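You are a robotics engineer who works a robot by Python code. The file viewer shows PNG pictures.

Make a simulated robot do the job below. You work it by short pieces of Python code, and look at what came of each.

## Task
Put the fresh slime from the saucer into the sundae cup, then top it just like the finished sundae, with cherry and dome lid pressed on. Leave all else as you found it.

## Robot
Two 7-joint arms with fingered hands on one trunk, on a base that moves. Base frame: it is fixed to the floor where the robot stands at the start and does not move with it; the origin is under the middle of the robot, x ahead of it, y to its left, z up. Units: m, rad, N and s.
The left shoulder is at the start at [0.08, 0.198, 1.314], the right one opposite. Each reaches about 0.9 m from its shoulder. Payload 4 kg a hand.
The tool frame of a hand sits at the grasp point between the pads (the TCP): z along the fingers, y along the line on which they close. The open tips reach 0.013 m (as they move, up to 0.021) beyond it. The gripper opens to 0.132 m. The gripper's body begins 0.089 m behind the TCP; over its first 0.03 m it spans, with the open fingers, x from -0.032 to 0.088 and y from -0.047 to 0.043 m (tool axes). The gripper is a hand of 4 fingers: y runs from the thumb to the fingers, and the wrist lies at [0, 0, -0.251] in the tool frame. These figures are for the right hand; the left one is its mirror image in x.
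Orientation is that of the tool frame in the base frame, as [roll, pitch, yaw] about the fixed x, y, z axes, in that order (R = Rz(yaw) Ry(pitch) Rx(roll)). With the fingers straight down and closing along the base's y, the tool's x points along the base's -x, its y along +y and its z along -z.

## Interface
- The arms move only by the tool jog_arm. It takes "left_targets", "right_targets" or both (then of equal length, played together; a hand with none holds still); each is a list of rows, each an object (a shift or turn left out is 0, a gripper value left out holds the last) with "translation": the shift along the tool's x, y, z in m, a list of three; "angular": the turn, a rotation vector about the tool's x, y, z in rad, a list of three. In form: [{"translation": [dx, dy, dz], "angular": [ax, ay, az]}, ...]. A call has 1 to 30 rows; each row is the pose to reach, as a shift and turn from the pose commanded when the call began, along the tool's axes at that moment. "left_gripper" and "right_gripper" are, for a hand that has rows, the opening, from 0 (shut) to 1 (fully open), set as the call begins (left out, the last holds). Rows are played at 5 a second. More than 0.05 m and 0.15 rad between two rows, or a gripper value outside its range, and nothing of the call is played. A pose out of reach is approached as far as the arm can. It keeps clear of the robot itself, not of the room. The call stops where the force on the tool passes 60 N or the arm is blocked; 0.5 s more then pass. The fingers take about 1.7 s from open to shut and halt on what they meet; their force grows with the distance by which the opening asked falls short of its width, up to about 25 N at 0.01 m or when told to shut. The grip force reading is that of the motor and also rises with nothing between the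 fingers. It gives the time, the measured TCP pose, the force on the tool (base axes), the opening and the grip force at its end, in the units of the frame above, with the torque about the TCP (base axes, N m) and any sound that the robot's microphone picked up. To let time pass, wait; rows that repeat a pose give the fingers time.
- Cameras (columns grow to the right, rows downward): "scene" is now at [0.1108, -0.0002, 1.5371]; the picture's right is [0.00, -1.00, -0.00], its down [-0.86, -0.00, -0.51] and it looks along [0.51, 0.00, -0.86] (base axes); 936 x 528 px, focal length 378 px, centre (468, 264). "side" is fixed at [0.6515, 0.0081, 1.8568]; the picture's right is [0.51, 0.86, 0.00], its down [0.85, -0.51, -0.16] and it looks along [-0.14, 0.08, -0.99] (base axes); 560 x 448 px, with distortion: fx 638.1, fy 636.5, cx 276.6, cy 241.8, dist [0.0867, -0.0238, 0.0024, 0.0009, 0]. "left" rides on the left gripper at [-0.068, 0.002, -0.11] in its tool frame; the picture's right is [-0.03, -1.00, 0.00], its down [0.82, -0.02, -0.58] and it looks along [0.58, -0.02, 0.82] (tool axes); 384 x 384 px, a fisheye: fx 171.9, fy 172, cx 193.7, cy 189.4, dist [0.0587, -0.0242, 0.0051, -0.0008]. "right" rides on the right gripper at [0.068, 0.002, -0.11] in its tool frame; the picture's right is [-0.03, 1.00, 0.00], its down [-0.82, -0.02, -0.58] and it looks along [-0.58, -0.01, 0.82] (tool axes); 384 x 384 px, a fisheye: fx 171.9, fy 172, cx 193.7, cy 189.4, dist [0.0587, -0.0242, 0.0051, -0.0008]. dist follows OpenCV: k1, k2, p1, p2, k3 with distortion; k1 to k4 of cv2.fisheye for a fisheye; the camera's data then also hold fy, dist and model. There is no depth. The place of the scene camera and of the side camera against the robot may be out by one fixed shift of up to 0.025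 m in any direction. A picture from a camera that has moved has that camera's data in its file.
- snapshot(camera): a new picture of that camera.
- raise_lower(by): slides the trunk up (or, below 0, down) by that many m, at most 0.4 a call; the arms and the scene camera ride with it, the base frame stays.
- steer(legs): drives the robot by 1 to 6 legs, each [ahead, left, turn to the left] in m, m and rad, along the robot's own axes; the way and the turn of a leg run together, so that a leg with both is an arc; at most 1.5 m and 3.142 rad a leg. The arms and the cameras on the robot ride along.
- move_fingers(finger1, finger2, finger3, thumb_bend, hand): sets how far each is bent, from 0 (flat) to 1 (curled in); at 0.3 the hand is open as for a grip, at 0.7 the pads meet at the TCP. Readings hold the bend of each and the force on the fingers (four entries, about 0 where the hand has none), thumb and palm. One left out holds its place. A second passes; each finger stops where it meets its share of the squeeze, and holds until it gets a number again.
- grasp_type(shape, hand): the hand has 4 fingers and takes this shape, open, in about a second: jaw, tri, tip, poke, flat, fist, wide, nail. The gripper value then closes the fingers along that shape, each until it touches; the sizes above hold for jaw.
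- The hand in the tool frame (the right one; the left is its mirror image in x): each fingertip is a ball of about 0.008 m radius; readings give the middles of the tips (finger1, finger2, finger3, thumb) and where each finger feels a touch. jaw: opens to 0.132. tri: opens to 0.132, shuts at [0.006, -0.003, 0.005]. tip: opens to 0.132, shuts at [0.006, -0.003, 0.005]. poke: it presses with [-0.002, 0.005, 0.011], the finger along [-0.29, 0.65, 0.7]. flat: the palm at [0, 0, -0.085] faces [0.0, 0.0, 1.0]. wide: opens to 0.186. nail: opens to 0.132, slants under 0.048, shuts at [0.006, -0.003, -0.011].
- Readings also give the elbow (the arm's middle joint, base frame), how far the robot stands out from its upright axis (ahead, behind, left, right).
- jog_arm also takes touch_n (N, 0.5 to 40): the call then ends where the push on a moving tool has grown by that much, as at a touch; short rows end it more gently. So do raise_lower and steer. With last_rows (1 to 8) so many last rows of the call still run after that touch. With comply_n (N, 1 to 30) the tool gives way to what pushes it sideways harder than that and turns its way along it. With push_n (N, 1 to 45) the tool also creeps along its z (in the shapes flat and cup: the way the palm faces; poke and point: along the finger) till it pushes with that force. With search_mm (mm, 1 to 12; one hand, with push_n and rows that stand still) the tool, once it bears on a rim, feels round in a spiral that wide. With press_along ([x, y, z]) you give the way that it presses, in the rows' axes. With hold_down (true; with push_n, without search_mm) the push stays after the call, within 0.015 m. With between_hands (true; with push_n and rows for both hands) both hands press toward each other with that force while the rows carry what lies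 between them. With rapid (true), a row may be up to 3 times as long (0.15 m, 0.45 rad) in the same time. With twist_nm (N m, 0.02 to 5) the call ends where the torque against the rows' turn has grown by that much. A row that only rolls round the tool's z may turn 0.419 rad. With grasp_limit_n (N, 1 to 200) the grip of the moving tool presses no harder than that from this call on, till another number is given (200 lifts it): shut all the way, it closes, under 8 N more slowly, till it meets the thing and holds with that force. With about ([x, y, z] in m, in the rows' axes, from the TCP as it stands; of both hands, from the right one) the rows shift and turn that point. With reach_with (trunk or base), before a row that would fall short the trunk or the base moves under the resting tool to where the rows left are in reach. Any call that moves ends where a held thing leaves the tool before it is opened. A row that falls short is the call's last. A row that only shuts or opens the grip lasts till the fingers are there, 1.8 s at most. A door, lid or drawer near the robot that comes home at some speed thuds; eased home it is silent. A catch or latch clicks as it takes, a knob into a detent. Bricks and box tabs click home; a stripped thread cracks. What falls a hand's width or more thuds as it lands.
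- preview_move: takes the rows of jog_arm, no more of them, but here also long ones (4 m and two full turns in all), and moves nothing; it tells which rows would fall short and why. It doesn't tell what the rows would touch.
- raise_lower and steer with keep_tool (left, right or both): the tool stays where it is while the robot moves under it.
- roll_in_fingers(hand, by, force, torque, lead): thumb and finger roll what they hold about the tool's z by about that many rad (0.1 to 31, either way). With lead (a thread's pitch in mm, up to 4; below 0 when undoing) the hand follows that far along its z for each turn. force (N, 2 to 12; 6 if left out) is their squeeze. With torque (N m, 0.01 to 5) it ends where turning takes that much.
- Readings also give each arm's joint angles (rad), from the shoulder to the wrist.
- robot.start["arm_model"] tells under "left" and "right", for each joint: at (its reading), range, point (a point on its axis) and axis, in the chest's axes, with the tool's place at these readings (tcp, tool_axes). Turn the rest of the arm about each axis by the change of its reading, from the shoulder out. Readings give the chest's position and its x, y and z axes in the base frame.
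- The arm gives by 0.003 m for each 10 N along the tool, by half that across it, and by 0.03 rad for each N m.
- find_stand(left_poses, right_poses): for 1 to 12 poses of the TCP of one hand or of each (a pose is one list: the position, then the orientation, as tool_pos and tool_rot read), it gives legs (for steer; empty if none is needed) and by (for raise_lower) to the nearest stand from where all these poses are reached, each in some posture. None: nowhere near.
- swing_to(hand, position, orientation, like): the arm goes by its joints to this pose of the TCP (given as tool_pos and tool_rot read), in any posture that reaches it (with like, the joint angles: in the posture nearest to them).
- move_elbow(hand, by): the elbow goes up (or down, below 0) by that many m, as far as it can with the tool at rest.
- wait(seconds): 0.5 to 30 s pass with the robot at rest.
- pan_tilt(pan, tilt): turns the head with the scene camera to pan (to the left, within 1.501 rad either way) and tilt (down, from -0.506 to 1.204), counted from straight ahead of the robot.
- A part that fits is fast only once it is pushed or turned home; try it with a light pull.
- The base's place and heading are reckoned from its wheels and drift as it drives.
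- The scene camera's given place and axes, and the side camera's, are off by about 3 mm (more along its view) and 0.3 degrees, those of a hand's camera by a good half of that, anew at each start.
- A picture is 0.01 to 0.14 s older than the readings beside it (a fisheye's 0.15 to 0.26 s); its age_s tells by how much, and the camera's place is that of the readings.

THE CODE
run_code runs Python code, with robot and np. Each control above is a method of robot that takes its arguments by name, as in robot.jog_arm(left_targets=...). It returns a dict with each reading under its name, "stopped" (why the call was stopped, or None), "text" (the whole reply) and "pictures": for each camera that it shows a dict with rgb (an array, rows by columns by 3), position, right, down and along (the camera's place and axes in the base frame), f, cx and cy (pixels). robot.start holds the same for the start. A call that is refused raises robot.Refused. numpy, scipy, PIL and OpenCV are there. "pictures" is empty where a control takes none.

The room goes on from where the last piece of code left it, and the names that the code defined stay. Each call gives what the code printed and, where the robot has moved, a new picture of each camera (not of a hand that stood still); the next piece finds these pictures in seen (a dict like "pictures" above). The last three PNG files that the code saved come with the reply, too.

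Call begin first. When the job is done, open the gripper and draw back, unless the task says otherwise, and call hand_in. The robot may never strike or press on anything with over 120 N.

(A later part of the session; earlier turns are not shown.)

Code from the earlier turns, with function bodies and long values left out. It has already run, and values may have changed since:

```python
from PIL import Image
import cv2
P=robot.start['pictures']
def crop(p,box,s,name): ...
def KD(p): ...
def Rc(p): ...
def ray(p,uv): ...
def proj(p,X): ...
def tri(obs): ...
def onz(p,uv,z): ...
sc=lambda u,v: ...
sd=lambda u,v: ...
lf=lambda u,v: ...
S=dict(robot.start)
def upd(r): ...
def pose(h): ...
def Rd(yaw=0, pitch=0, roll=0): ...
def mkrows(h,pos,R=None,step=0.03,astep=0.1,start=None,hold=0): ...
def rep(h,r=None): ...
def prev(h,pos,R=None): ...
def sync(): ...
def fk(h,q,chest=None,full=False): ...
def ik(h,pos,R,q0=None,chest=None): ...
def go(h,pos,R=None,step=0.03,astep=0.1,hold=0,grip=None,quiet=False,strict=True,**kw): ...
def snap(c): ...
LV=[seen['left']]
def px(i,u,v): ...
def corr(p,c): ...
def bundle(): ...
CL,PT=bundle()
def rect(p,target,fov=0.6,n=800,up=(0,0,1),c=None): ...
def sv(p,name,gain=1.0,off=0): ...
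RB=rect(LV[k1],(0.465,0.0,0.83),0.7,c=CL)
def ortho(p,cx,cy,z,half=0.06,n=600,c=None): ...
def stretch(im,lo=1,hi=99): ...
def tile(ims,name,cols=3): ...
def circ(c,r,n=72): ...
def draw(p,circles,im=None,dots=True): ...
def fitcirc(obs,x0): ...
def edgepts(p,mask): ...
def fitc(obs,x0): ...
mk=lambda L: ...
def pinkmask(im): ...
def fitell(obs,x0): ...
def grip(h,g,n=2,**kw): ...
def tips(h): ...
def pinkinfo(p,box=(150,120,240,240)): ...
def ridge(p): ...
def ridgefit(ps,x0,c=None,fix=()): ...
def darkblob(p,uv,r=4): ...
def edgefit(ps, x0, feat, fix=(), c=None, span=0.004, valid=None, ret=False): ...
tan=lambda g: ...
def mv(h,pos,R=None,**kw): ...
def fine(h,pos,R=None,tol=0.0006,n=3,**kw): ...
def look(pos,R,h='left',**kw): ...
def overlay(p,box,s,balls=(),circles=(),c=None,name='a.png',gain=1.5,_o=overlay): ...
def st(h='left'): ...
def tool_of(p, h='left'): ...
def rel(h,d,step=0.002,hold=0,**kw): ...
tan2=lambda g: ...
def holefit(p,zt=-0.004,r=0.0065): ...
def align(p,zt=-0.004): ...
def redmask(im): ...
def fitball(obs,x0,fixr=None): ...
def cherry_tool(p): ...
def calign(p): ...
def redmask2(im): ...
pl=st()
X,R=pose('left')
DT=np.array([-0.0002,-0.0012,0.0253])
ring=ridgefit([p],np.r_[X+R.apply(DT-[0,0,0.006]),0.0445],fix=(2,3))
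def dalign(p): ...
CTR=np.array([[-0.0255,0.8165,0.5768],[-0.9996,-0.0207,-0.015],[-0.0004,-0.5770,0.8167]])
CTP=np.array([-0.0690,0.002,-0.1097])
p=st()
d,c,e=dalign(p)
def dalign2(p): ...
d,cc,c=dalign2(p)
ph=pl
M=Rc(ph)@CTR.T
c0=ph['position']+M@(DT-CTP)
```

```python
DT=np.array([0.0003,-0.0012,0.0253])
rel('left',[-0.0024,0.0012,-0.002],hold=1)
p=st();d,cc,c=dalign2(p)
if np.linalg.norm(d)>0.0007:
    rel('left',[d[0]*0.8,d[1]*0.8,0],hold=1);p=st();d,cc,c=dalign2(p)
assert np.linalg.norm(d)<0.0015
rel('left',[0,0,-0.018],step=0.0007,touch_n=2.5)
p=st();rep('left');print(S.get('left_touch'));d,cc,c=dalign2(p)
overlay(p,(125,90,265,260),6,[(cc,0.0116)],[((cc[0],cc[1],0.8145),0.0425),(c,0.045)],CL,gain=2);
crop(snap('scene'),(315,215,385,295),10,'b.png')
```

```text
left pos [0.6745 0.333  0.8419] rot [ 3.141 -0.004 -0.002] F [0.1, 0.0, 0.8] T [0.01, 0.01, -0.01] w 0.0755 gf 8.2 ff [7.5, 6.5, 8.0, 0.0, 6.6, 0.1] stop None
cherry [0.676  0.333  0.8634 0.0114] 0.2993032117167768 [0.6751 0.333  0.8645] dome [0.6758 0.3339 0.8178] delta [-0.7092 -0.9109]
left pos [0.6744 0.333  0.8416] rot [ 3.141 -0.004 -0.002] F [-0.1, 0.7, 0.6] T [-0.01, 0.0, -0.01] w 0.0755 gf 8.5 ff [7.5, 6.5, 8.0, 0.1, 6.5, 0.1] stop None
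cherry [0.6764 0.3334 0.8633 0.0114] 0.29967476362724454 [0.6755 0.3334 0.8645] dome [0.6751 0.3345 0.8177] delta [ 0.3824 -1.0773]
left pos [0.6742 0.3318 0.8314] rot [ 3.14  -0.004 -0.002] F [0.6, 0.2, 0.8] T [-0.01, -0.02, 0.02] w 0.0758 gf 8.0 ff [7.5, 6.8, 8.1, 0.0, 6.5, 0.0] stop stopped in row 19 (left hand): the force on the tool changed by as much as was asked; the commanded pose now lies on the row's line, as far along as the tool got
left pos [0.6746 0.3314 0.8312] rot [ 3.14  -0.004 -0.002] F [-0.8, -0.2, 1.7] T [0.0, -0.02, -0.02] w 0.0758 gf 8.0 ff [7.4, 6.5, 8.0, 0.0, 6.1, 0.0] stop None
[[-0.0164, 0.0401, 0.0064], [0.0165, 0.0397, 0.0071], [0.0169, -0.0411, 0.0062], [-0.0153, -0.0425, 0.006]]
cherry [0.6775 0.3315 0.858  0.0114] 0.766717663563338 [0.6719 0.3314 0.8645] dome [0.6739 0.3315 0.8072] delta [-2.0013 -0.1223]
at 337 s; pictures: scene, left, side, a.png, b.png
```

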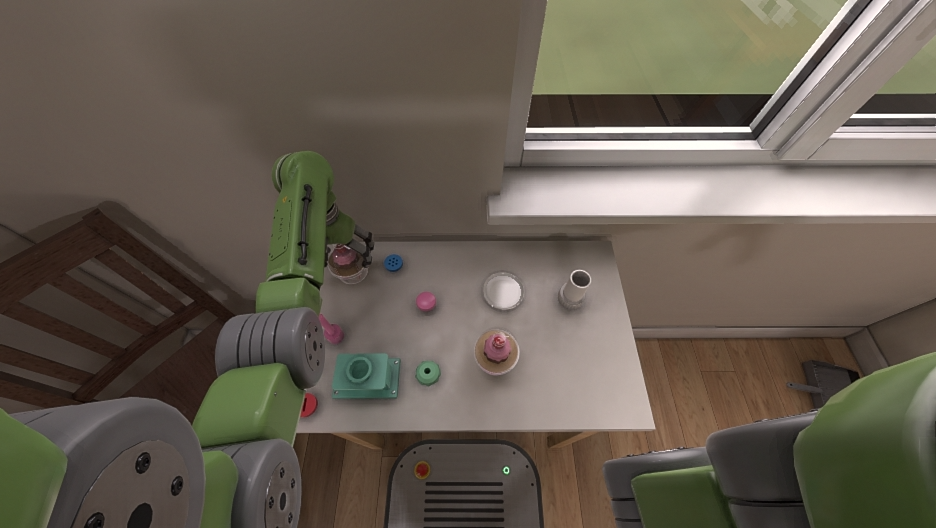

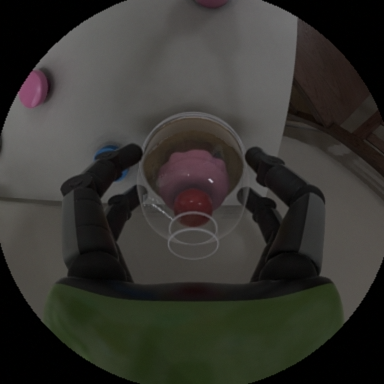

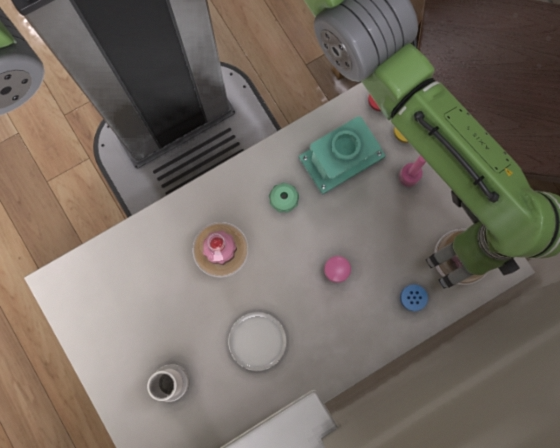

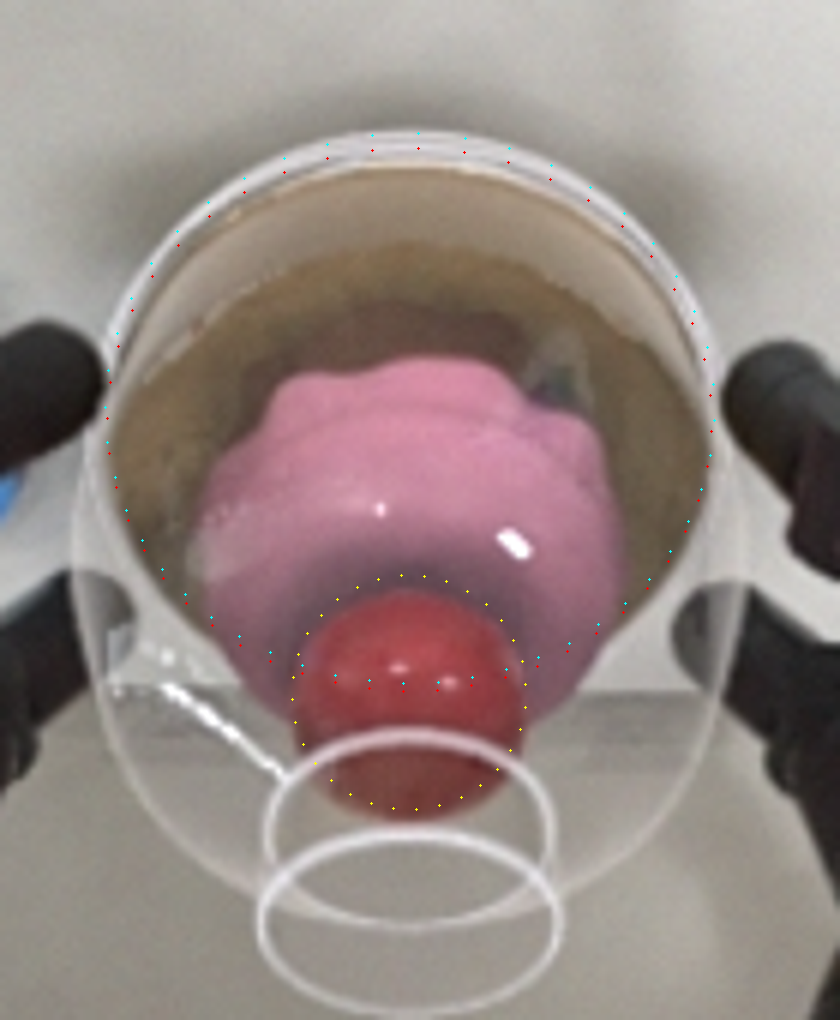

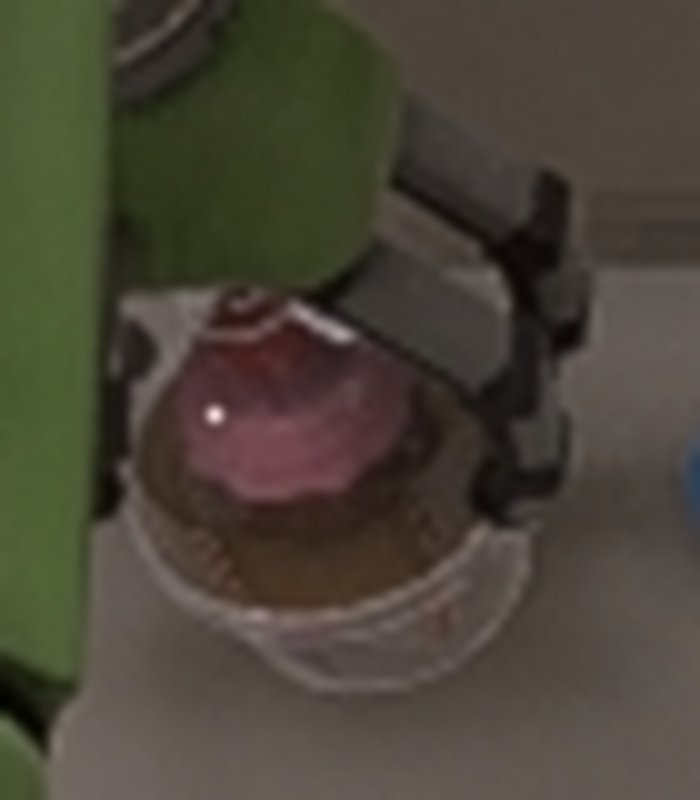

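```python
r=rel('left',[0,0,-0.008],step=0.0004,touch_n=10)
print([l for l in r['text'].split('\n') if 'heard' in l])
r=upd(robot.wait(seconds=0.5));rep('left');print([l for l in r['text'].split('\n') if 'heard' in l],S.get('left_touch'))
p=st()
overlay(p,(125,90,265,260),6,[],[],CL,gain=2);
```

```text
left pos [0.6765 0.3311 0.8313] rot [-3.141 -0.009  0.001] F [0.6, 0.4, 3.1] T [-0.02, 0.01, 0.0] w 0.0755 gf 7.8 ff [7.6, 6.5, 8.0, 0.0, 5.5, 0.1] stop stopped in row 20 (left hand): the force on the tool changed by as much as was asked; the commanded pose now lies on the row's line, as far along as the tool got
[]
left pos [0.6758 0.3325 0.8318] rot [-3.141  0.001 -0.002] F [-0.3, -0.3, 2.4] T [0.01, -0.02, 0.0] w 0.0755 gf 8.0 ff [7.5, 6.4, 8.1, 0.0, 5.9, 0.1] stop None
[] [[-0.0177, 0.0396, 0.0061], [0.0162, 0.0404, 0.0061], [0.0168, -0.0407, 0.0057], [-0.0162, -0.0423, 0.0058]]
at 343 s; pictures: scene, side, a.png
```

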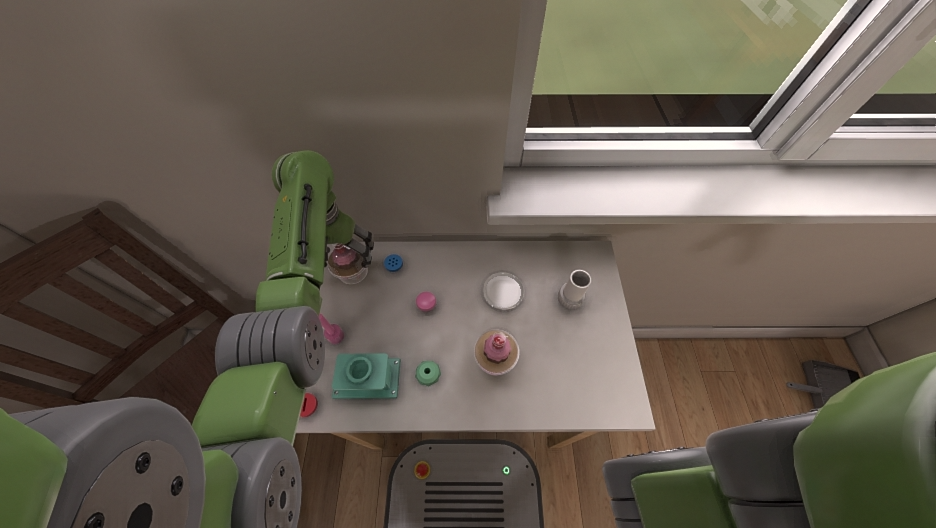

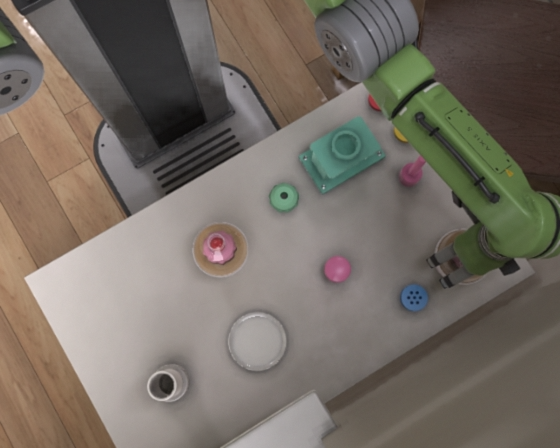

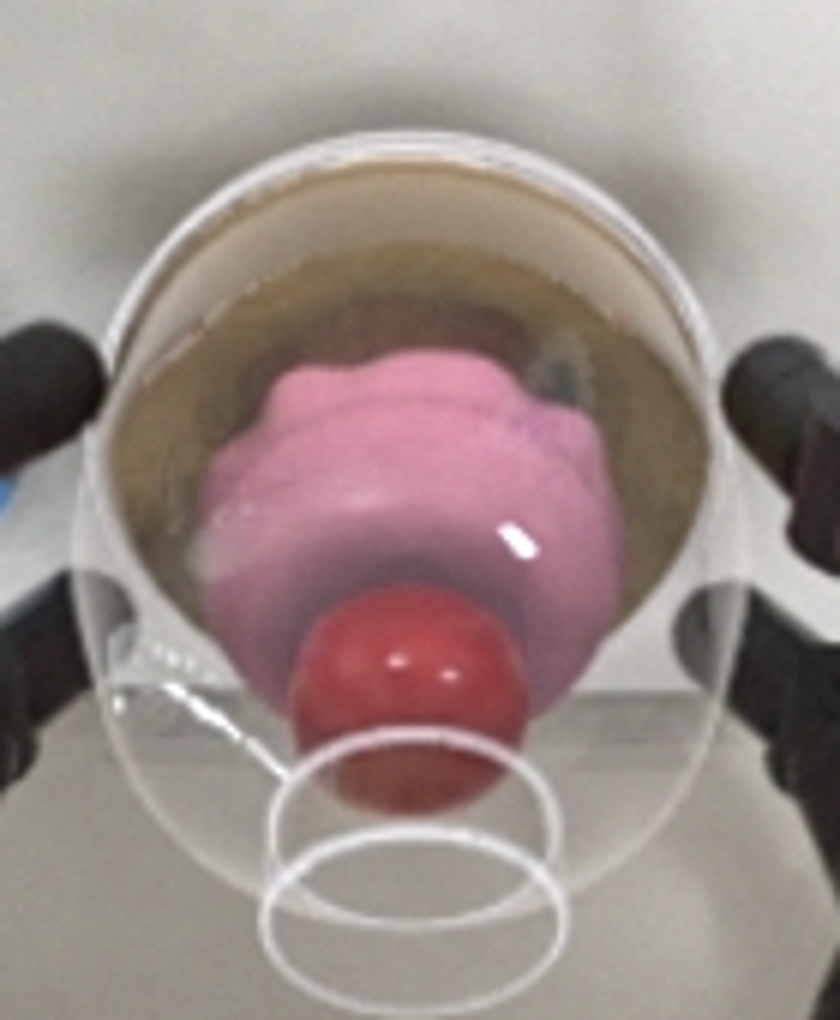

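```python
Z=dict(translation=[0,0,0],angular=[0,0,0])
r=upd(robot.jog_arm(left_targets=[Z]*10,push_n=16));sync();print(r['text'])
```

```text
clock: 345.3
left_tool_pos: [0.6755, 0.3327, 0.8309]
left_tool_rot: [-3.138, -0.004, 0.002]
left_wrist_force: [-2.0, -0.5, 15.9]
left_mean force: [-2.01, -0.55, 14.31]
left_ft_torque: [-0.01, 0.06, 0.02]
left_gripper_width: 0.0755
left_grip_force: 8.0
left_shape: jaw
left_bend: [0.48, 0.47, 0.47, 0.47]
left_finger forces: [8.3, 6.8, 7.9, 0.1, 7.4, 0.0]
left_fingertips: [[-0.0177, 0.0447, 0.0058], [0.018, 0.0452, 0.0054], [0.0173, -0.046, 0.0056], [-0.0195, -0.0467, 0.0042]]
left_touch: [[-0.0172, 0.0393, 0.0051], [0.016, 0.0414, 0.0063], [0.0174, -0.0407, 0.006], [-0.0159, -0.0421, 0.0066]]
left_joint angles: [0.147, 0.038, 0.93, 0.623, 0.627, -1.934, -1.087]
left_elbow: [0.3753, 0.2886, 1.1085]
right_tool_pos: [0.2581, -0.5686, 0.9577]
right_tool_rot: [-3.14, 0.001, 2.407]
right_wrist_force: [-0.3, 0.6, 0.0]
right_mean force: [-0.01, -0.15, 0.05]
right_ft_torque: [-0.03, -0.01, 0.03]
right_gripper_width: 0.1318
right_grip_force: 0.0
right_shape: jaw
right_bend: [0.3, 0.3, 0.3, 0.3]
right_finger forces: [0.0, 0.1, 0.0, 0.1, 0.1, 0.1]
right_fingertips: [[0.0185, 0.0741, 0.0047], [-0.0171, 0.0735, 0.0045], [-0.0183, -0.0736, 0.0053], [0.0175, -0.0743, 0.0045]]
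right_joint angles: [1.45, -0.086, 1.094, 0.991, 2.032, 2.655, -0.258]
right_elbow: [0.2251, -0.2705, 1.1197]
left joints allow a turn about the tool's z of: [1.92, -4.189]
trunk travel left (down, up): [-0.753, 0.087]
robot x, y, heading: [0.1295, 0.0669, -0.003]
stands out: [0.602, 0.275, 0.338, 0.716]
chest position: [0.1275, 0.0655, 1.3426]
chest axes: [[1.0, -0.0028, 0.0007], [0.0028, 1.0, 0.0019], [-0.0007, -0.0019, 1.0]]
head pan, tilt: [0.0, 1.038]
heard: snap
stops so far: 1
at 345 s; pictures: scene, side
```

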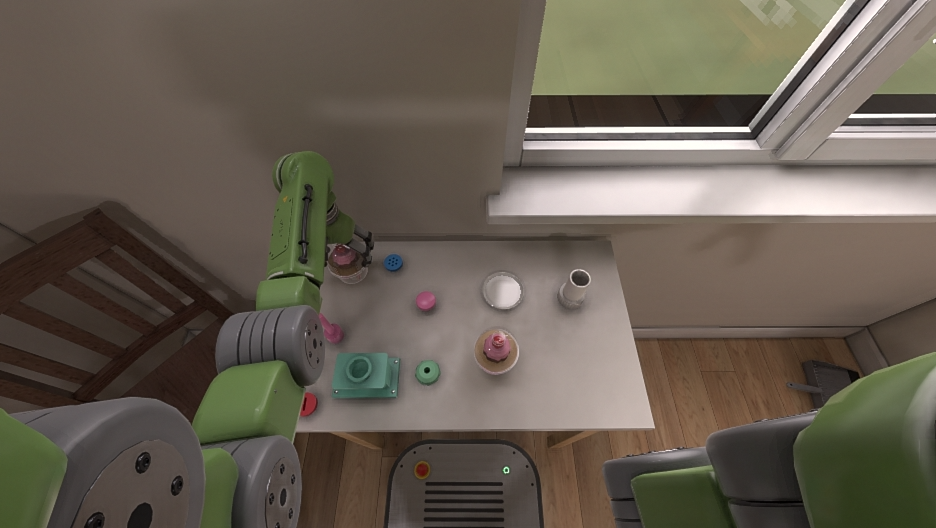

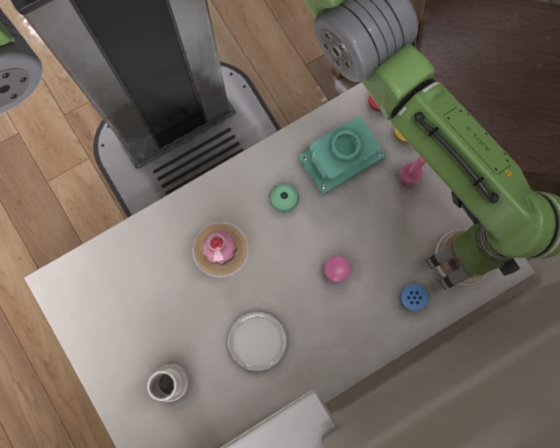

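```python
pa=st();rep('left')
for i in range(4):
    r=upd(robot.jog_arm(left_targets=[dict(translation=[0,0,-0.0012]),dict(translation=[0,0,-0.0024]),dict(translation=[0,0,-0.0024]),dict(translation=[0,0,-0.0024])]));sync()
    print(r['left_tool_pos'],r.get('left_mean force'),[l for l in r['text'].split('\n') if 'heard' in l])
    if r['left_tool_pos'][2]>0.8355:break
pb=st();sb=snap('scene')
tile([overlay(q,(90,90,265,260),4,[],[],CL,gain=2) for q in(pa,pb)],'a.png',2)
```

```text
left pos [0.6755 0.3327 0.8309] rot [-3.138 -0.004  0.002] F [-2.4, -0.1, 15.9] T [0.0, 0.08, 0.03] w 0.0756 gf 8.1 ff [8.2, 6.8, 7.9, 0.1, 7.4, 0.0] stop None
[0.6755, 0.3326, 0.8312] [-1.5, -0.58, 12.03] []
[0.6761, 0.332, 0.8316] [-0.46, -1.23, 7.57] []
[0.6741, 0.3328, 0.8308] [-0.94, -0.43, 4.94] []
[0.6747, 0.3324, 0.8318] [0.86, -0.55, 1.81] []
at 351 s; pictures: scene, side, a.png
```

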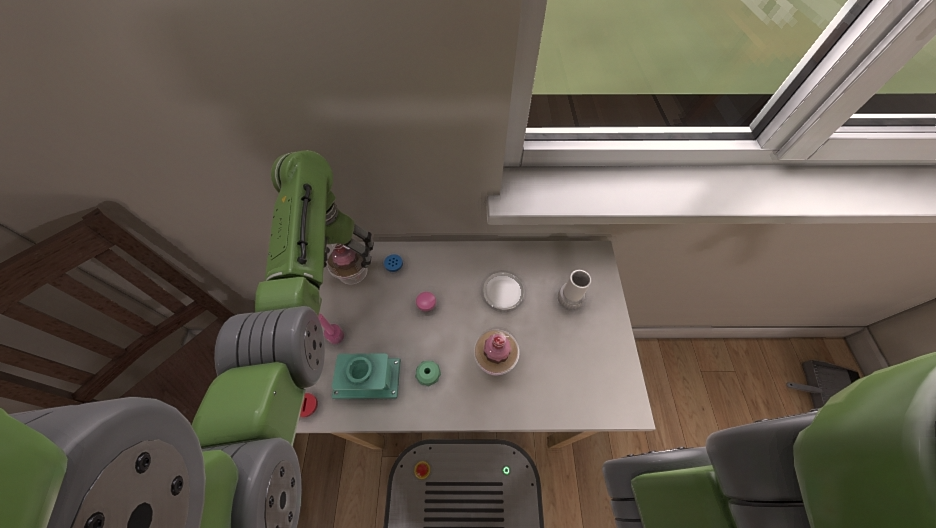

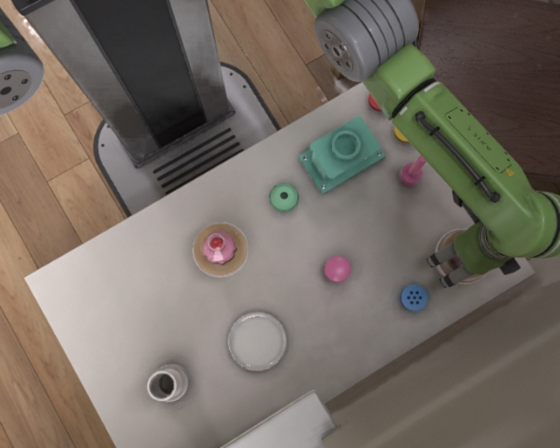

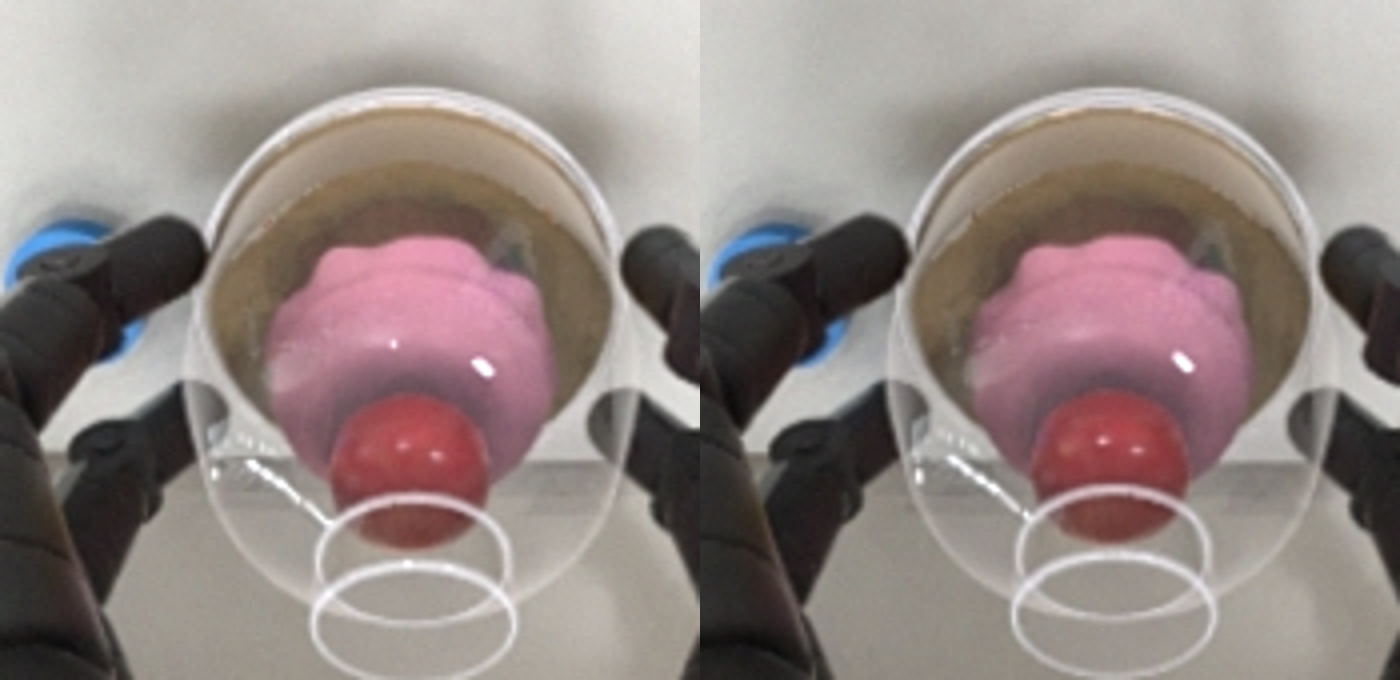

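```python
r=upd(robot.jog_arm(left_targets=[dict(translation=[0,0,-0.001*i]) for i in (1,2,3,4,5,6,7,7,7)]));sync()
print(r['left_tool_pos'],[l for l in r['text'].split('\n') if 'heard' in l])
r=upd(robot.wait(seconds=1.0));print(r['left_tool_pos'],r.get('left_mean force'))
pc=st()
tile([overlay(q,(90,90,265,260),4,[],[],CL,gain=2) for q in(pb,pc)],'a.png',2)
```

```text
[0.6739, 0.332, 0.8375] []
[0.6739, 0.3321, 0.8375] [-0.07, 0.05, -1.25]
at 355 s; pictures: scene, left, side, a.png
```

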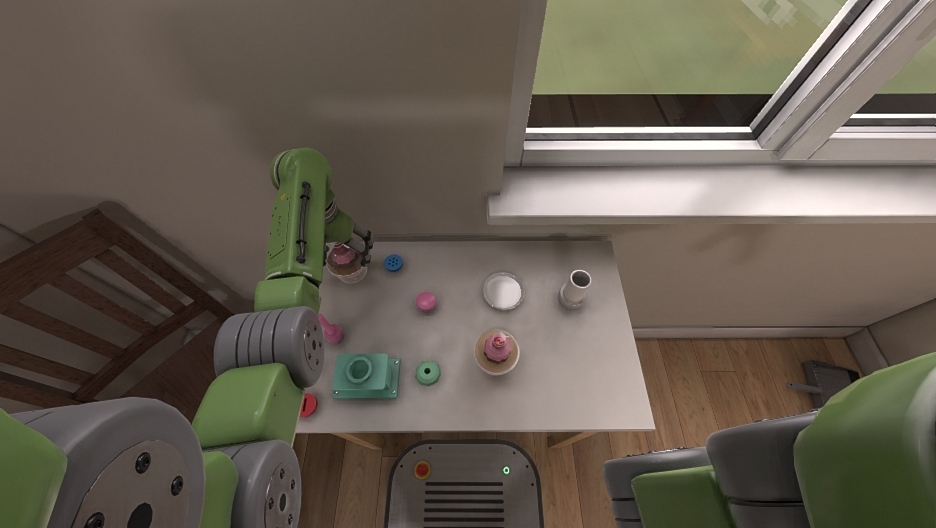

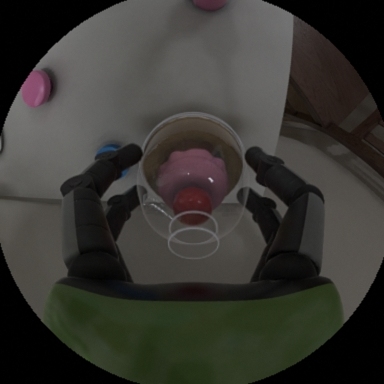

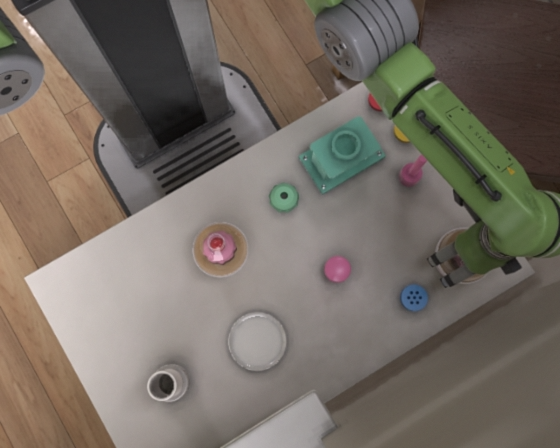

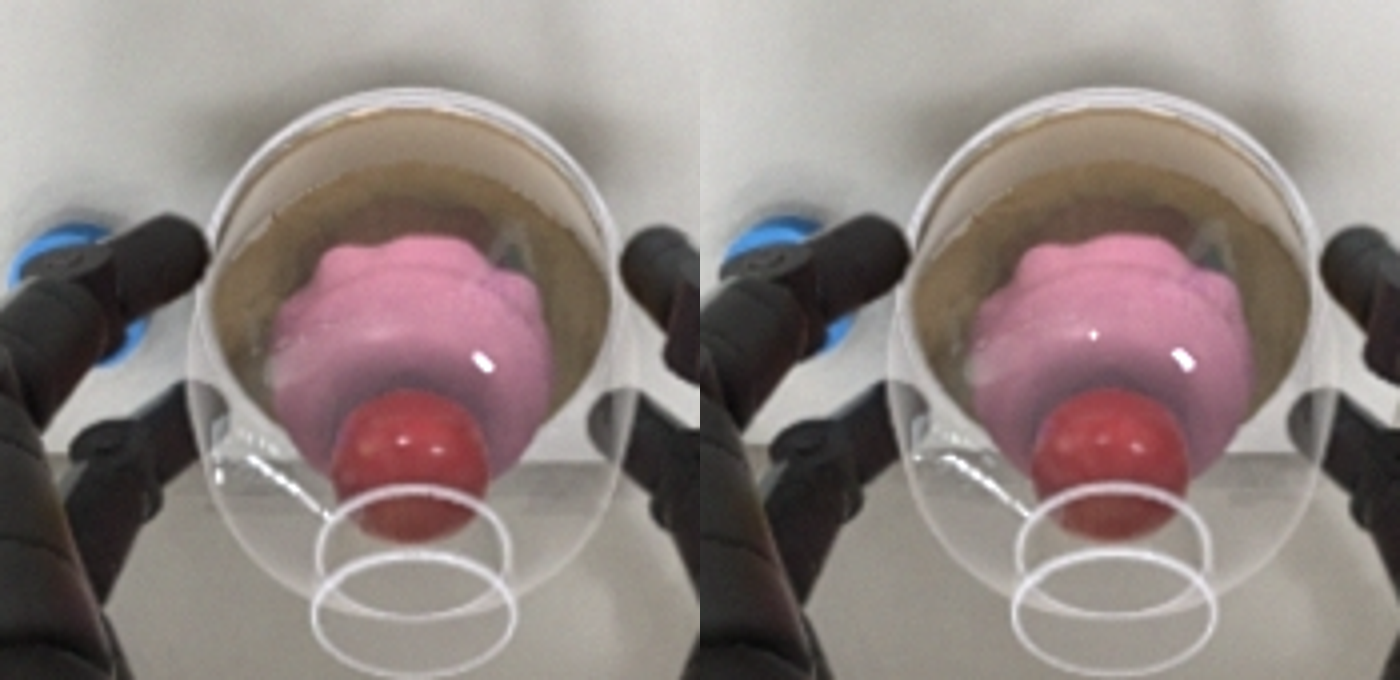

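```python
rel('left',[0.001,0.0005,-0.011],step=0.0007,touch_n=2.5)
r=upd(robot.wait(seconds=0.5));print(r['left_tool_pos'],r.get('left_mean force'))
assert r['left_tool_pos'][2]<0.8335
grip('left',0.85,3);rep('left')
mv('left',(0.675,0.3325,0.935),Rd(-180),step=0.01)
mv('left',(0.62,0.22,0.935),Rd(-140),step=0.02)
a=look((0.625,0.21,0.875),Rd(-112),step=0.015)
F=rect(LV[a],(0.675,0.3325,0.825),0.75,800,c=CL)
tile([stretch(F['rgb'],1,99.5),stretch(RB['rgb'],1,99.5)],'a.png',2)
```

```text
left pos [0.6755 0.3332 0.832 ] rot [-3.141  0.    -0.002] F [-0.2, -0.7, 0.7] T [-0.02, 0.0, -0.01] w 0.0755 gf 8.4 ff [7.3, 6.5, 7.9, 0.0, 6.2, 0.1] stop stopped in row 13 (left hand): the force on the tool changed by as much as was asked; the commanded pose now lies on the row's line, as far along as the tool got
[0.6755, 0.3332, 0.832] [0.39, -0.36, 1.31]
left pos [0.6754 0.3334 0.8315] rot [-3.141  0.    -0.002] F [-0.1, -0.1, -0.5] T [0.01, 0.03, 0.0] w 0.1116 gf 0.0 ff [0.0, 0.0, 0.0, 0.0, 0.0, 0.0] stop None
left pos [0.6753 0.3316 0.9347] rot [-3.141 -0.001 -0.002] F [0.1, 0.1, 0.5] T [0.0, -0.02, 0.01] w 0.1116 gf 0.0 ff [0.0, 0.0, 0.1, 0.1, 0.1, 0.1] stop None
left pos [0.6223 0.2197 0.9345] rot [-3.141  0.002  0.705] F [0.1, 0.2, -0.7] T [-0.03, -0.02, -0.02] w 0.1116 gf 0.0 ff [0.0, 0.0, 0.1, 0.0, 0.1, 0.0] stop None
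left pos [0.6227 0.2115 0.8764] rot [-3.14   0.     1.186] F [-0.2, 0.2, -1.1] T [0.01, 0.02, -0.03] w 0.1116 gf 0.0 ff [0.0, 0.0, 0.1, 0.0, 0.1, 0.0] stop None
at 367 s; pictures: scene, left, side, a.png
```

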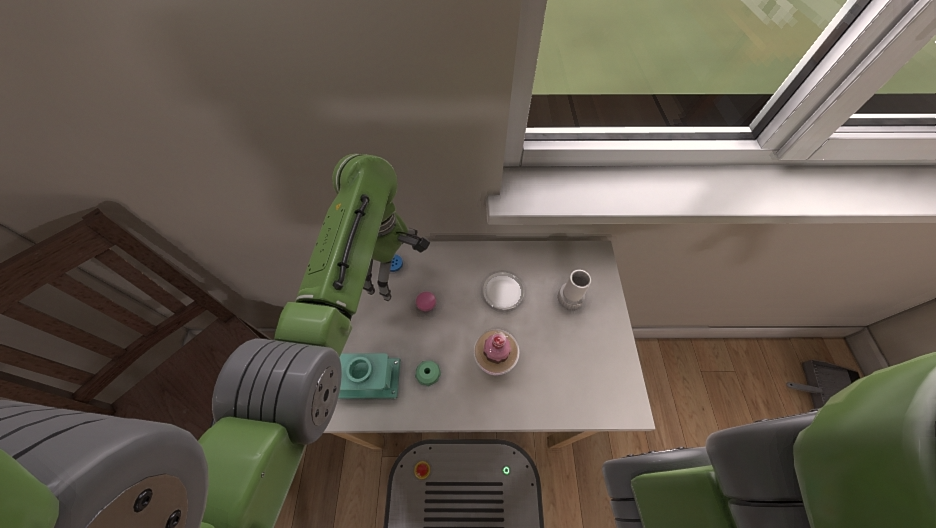

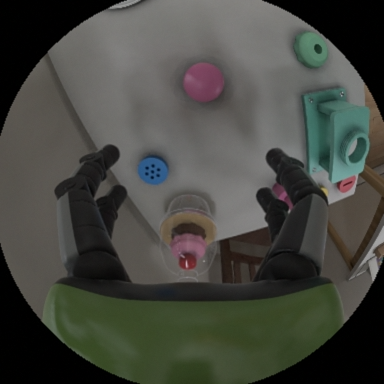

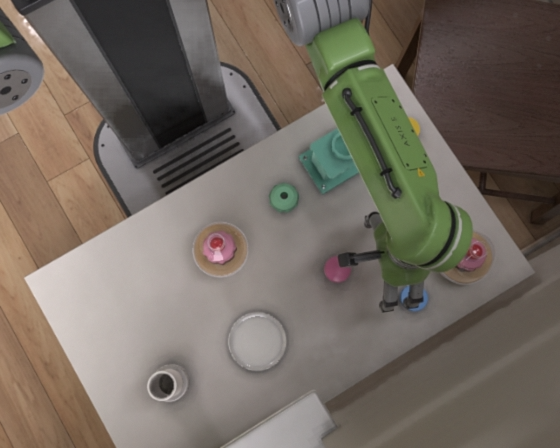

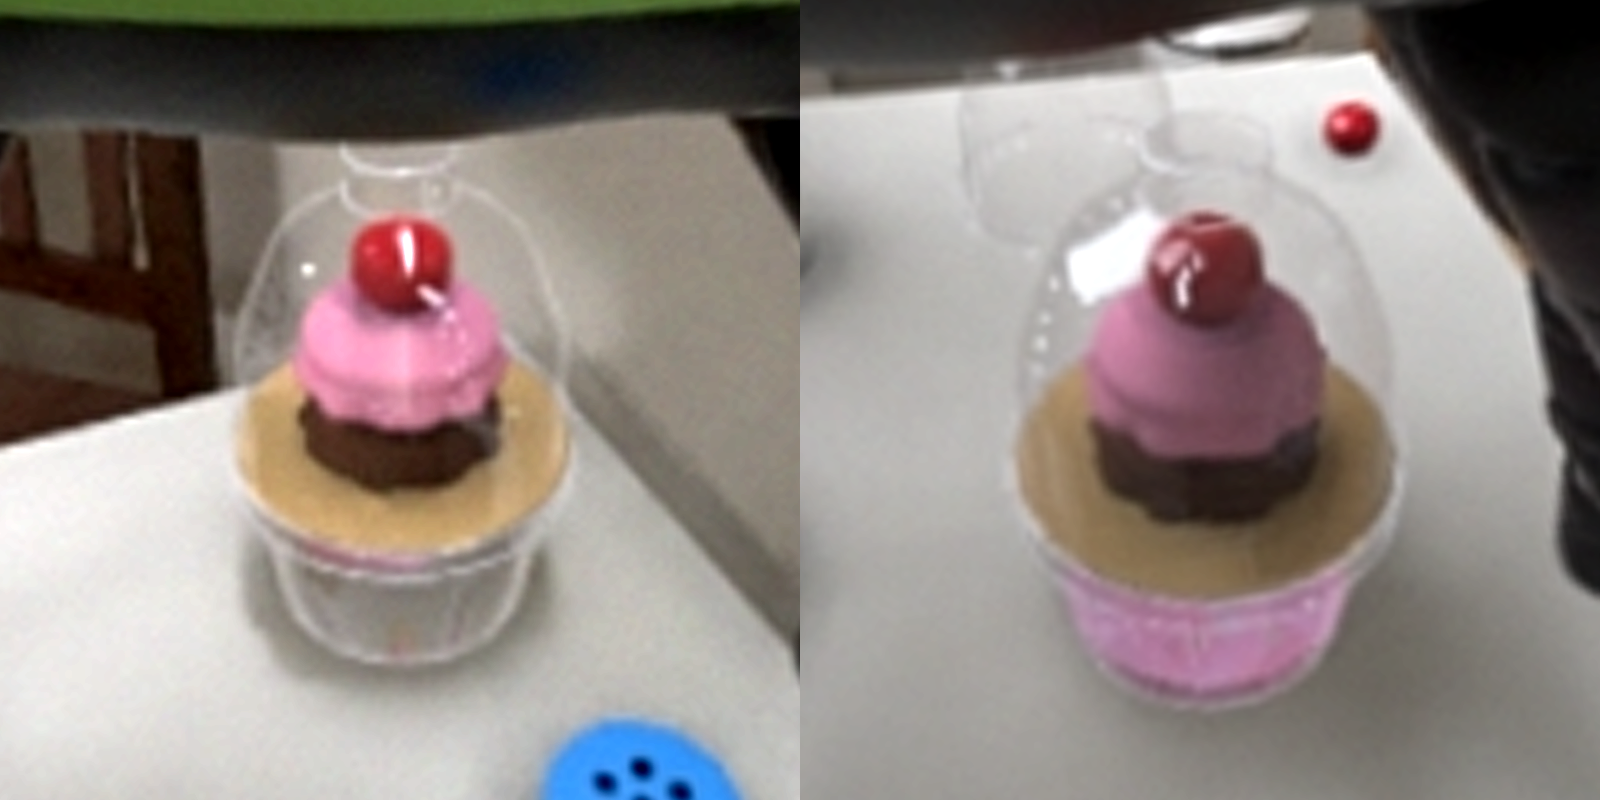

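```python
a=look((0.615,0.185,0.82),Rd(-112),step=0.012)
F=rect(LV[a],(0.675,0.3325,0.795),0.7,800,c=CL);Image.fromarray(stretch(F['rgb'],1,99.5)).save('a.png')
mv('left',(0.60,0.15,0.96),Rd(-130),step=0.02)
mv('left',(0.57,0.08,1.0),Rd(-150),grip=1.0)
upd(robot.wait(seconds=2))
se=snap('side')
tile([P['side']['rgb'],se['rgb']],'b.png',2)
crop(snap('scene'),(270,220,660,440),3.5,'c.png')
```

```text
left pos [0.6154 0.184  0.8203] rot [-3.141  0.001  1.183] F [0.8, -0.7, 0.9] T [0.01, 0.01, -0.01] w 0.1116 gf 0.2 ff [0.0, 0.1, 0.1, 0.0, 0.1, 0.1] stop None
left pos [0.5989 0.1478 0.9588] rot [ 3.141 -0.01   0.875] F [0.2, -0.3, -0.1] T [-0.02, 0.01, 0.01] w 0.1117 gf 0.0 ff [0.0, 0.1, 0.0, 0.0, 0.0, 0.1] stop None
left pos [0.5713 0.0787 1.0004] rot [-3.138  0.005  0.526] F [-0.8, -0.2, 0.0] T [-0.01, -0.03, 0.02] w 0.1319 gf 0.0 ff [0.0, 0.1, 0.0, 0.0, 0.0, 0.0] stop None
at 374 s; pictures: scene, left, side, a.png, b.png, c.png
```

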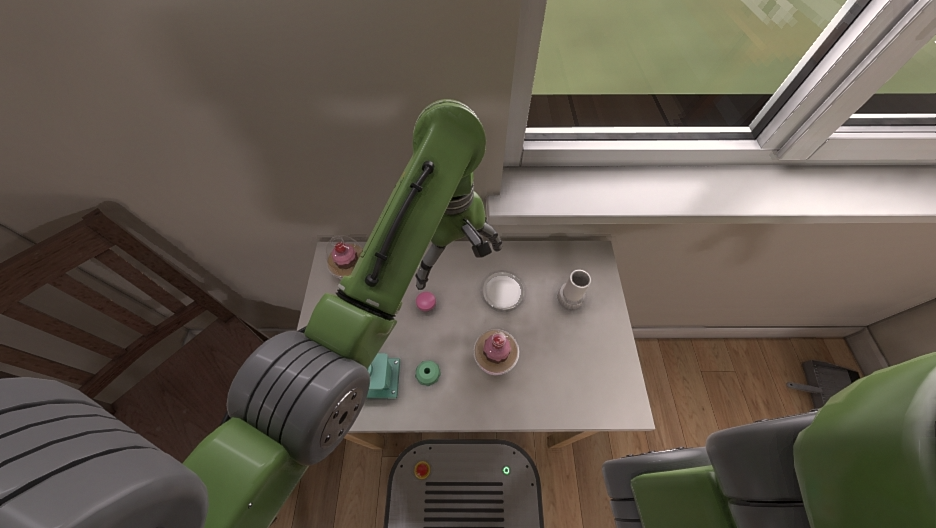

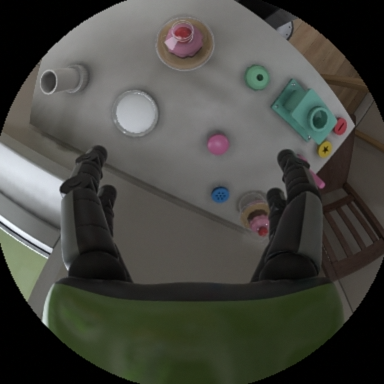

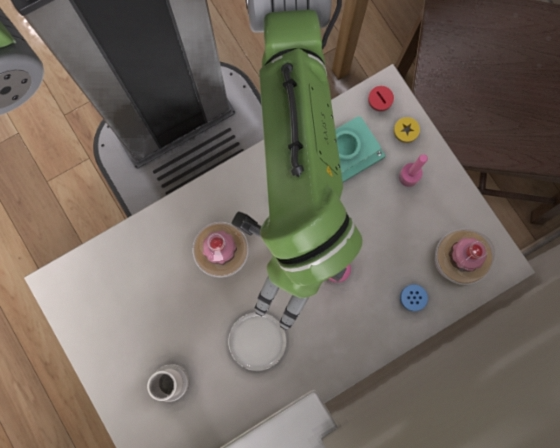

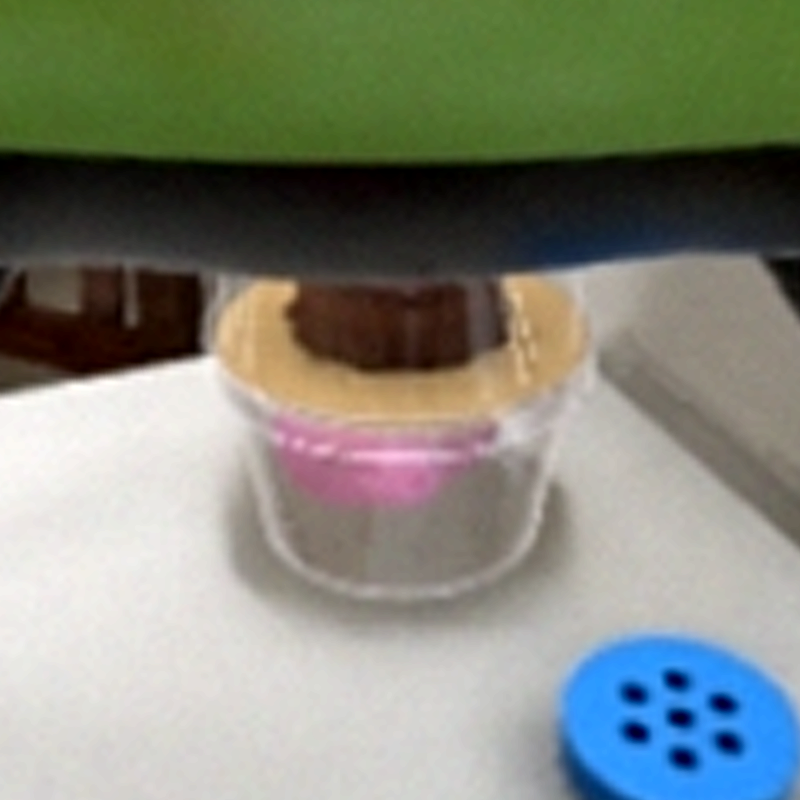

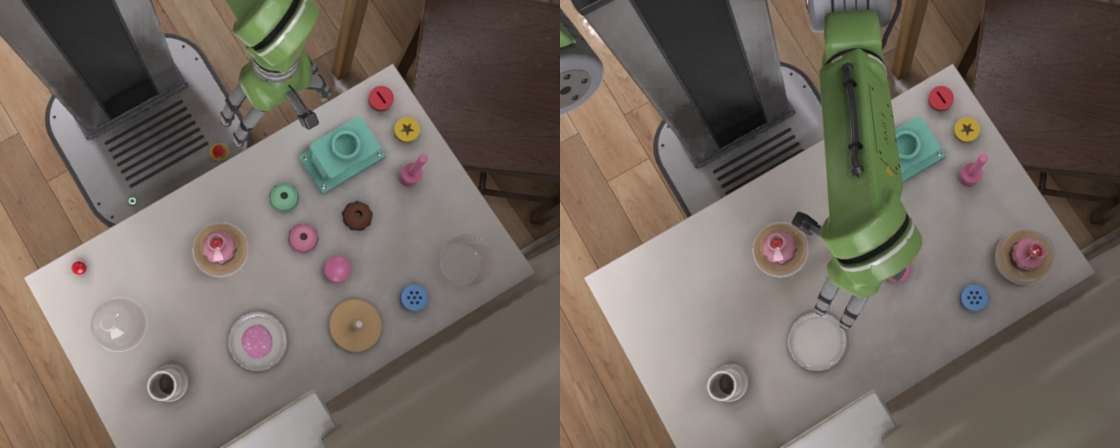

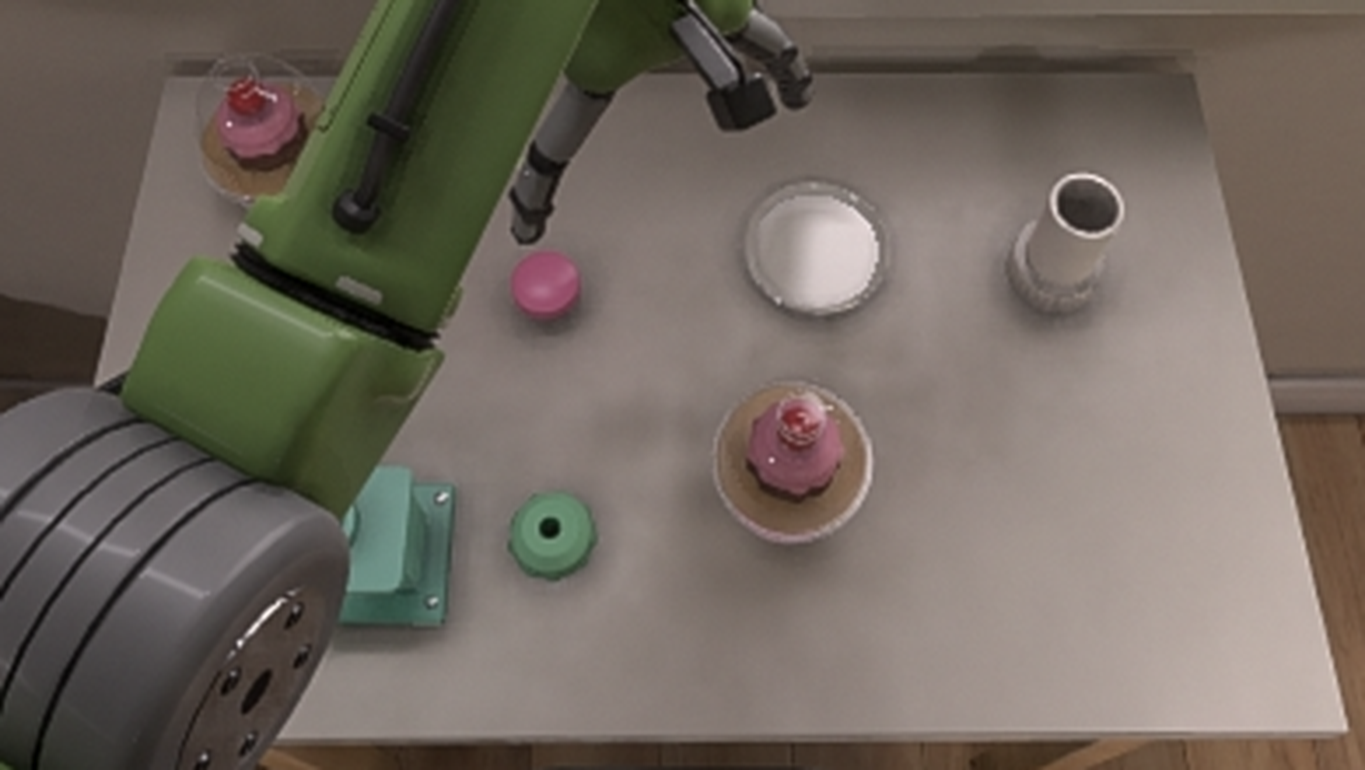

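Request:
hand_in()

```text
Handed in.
```

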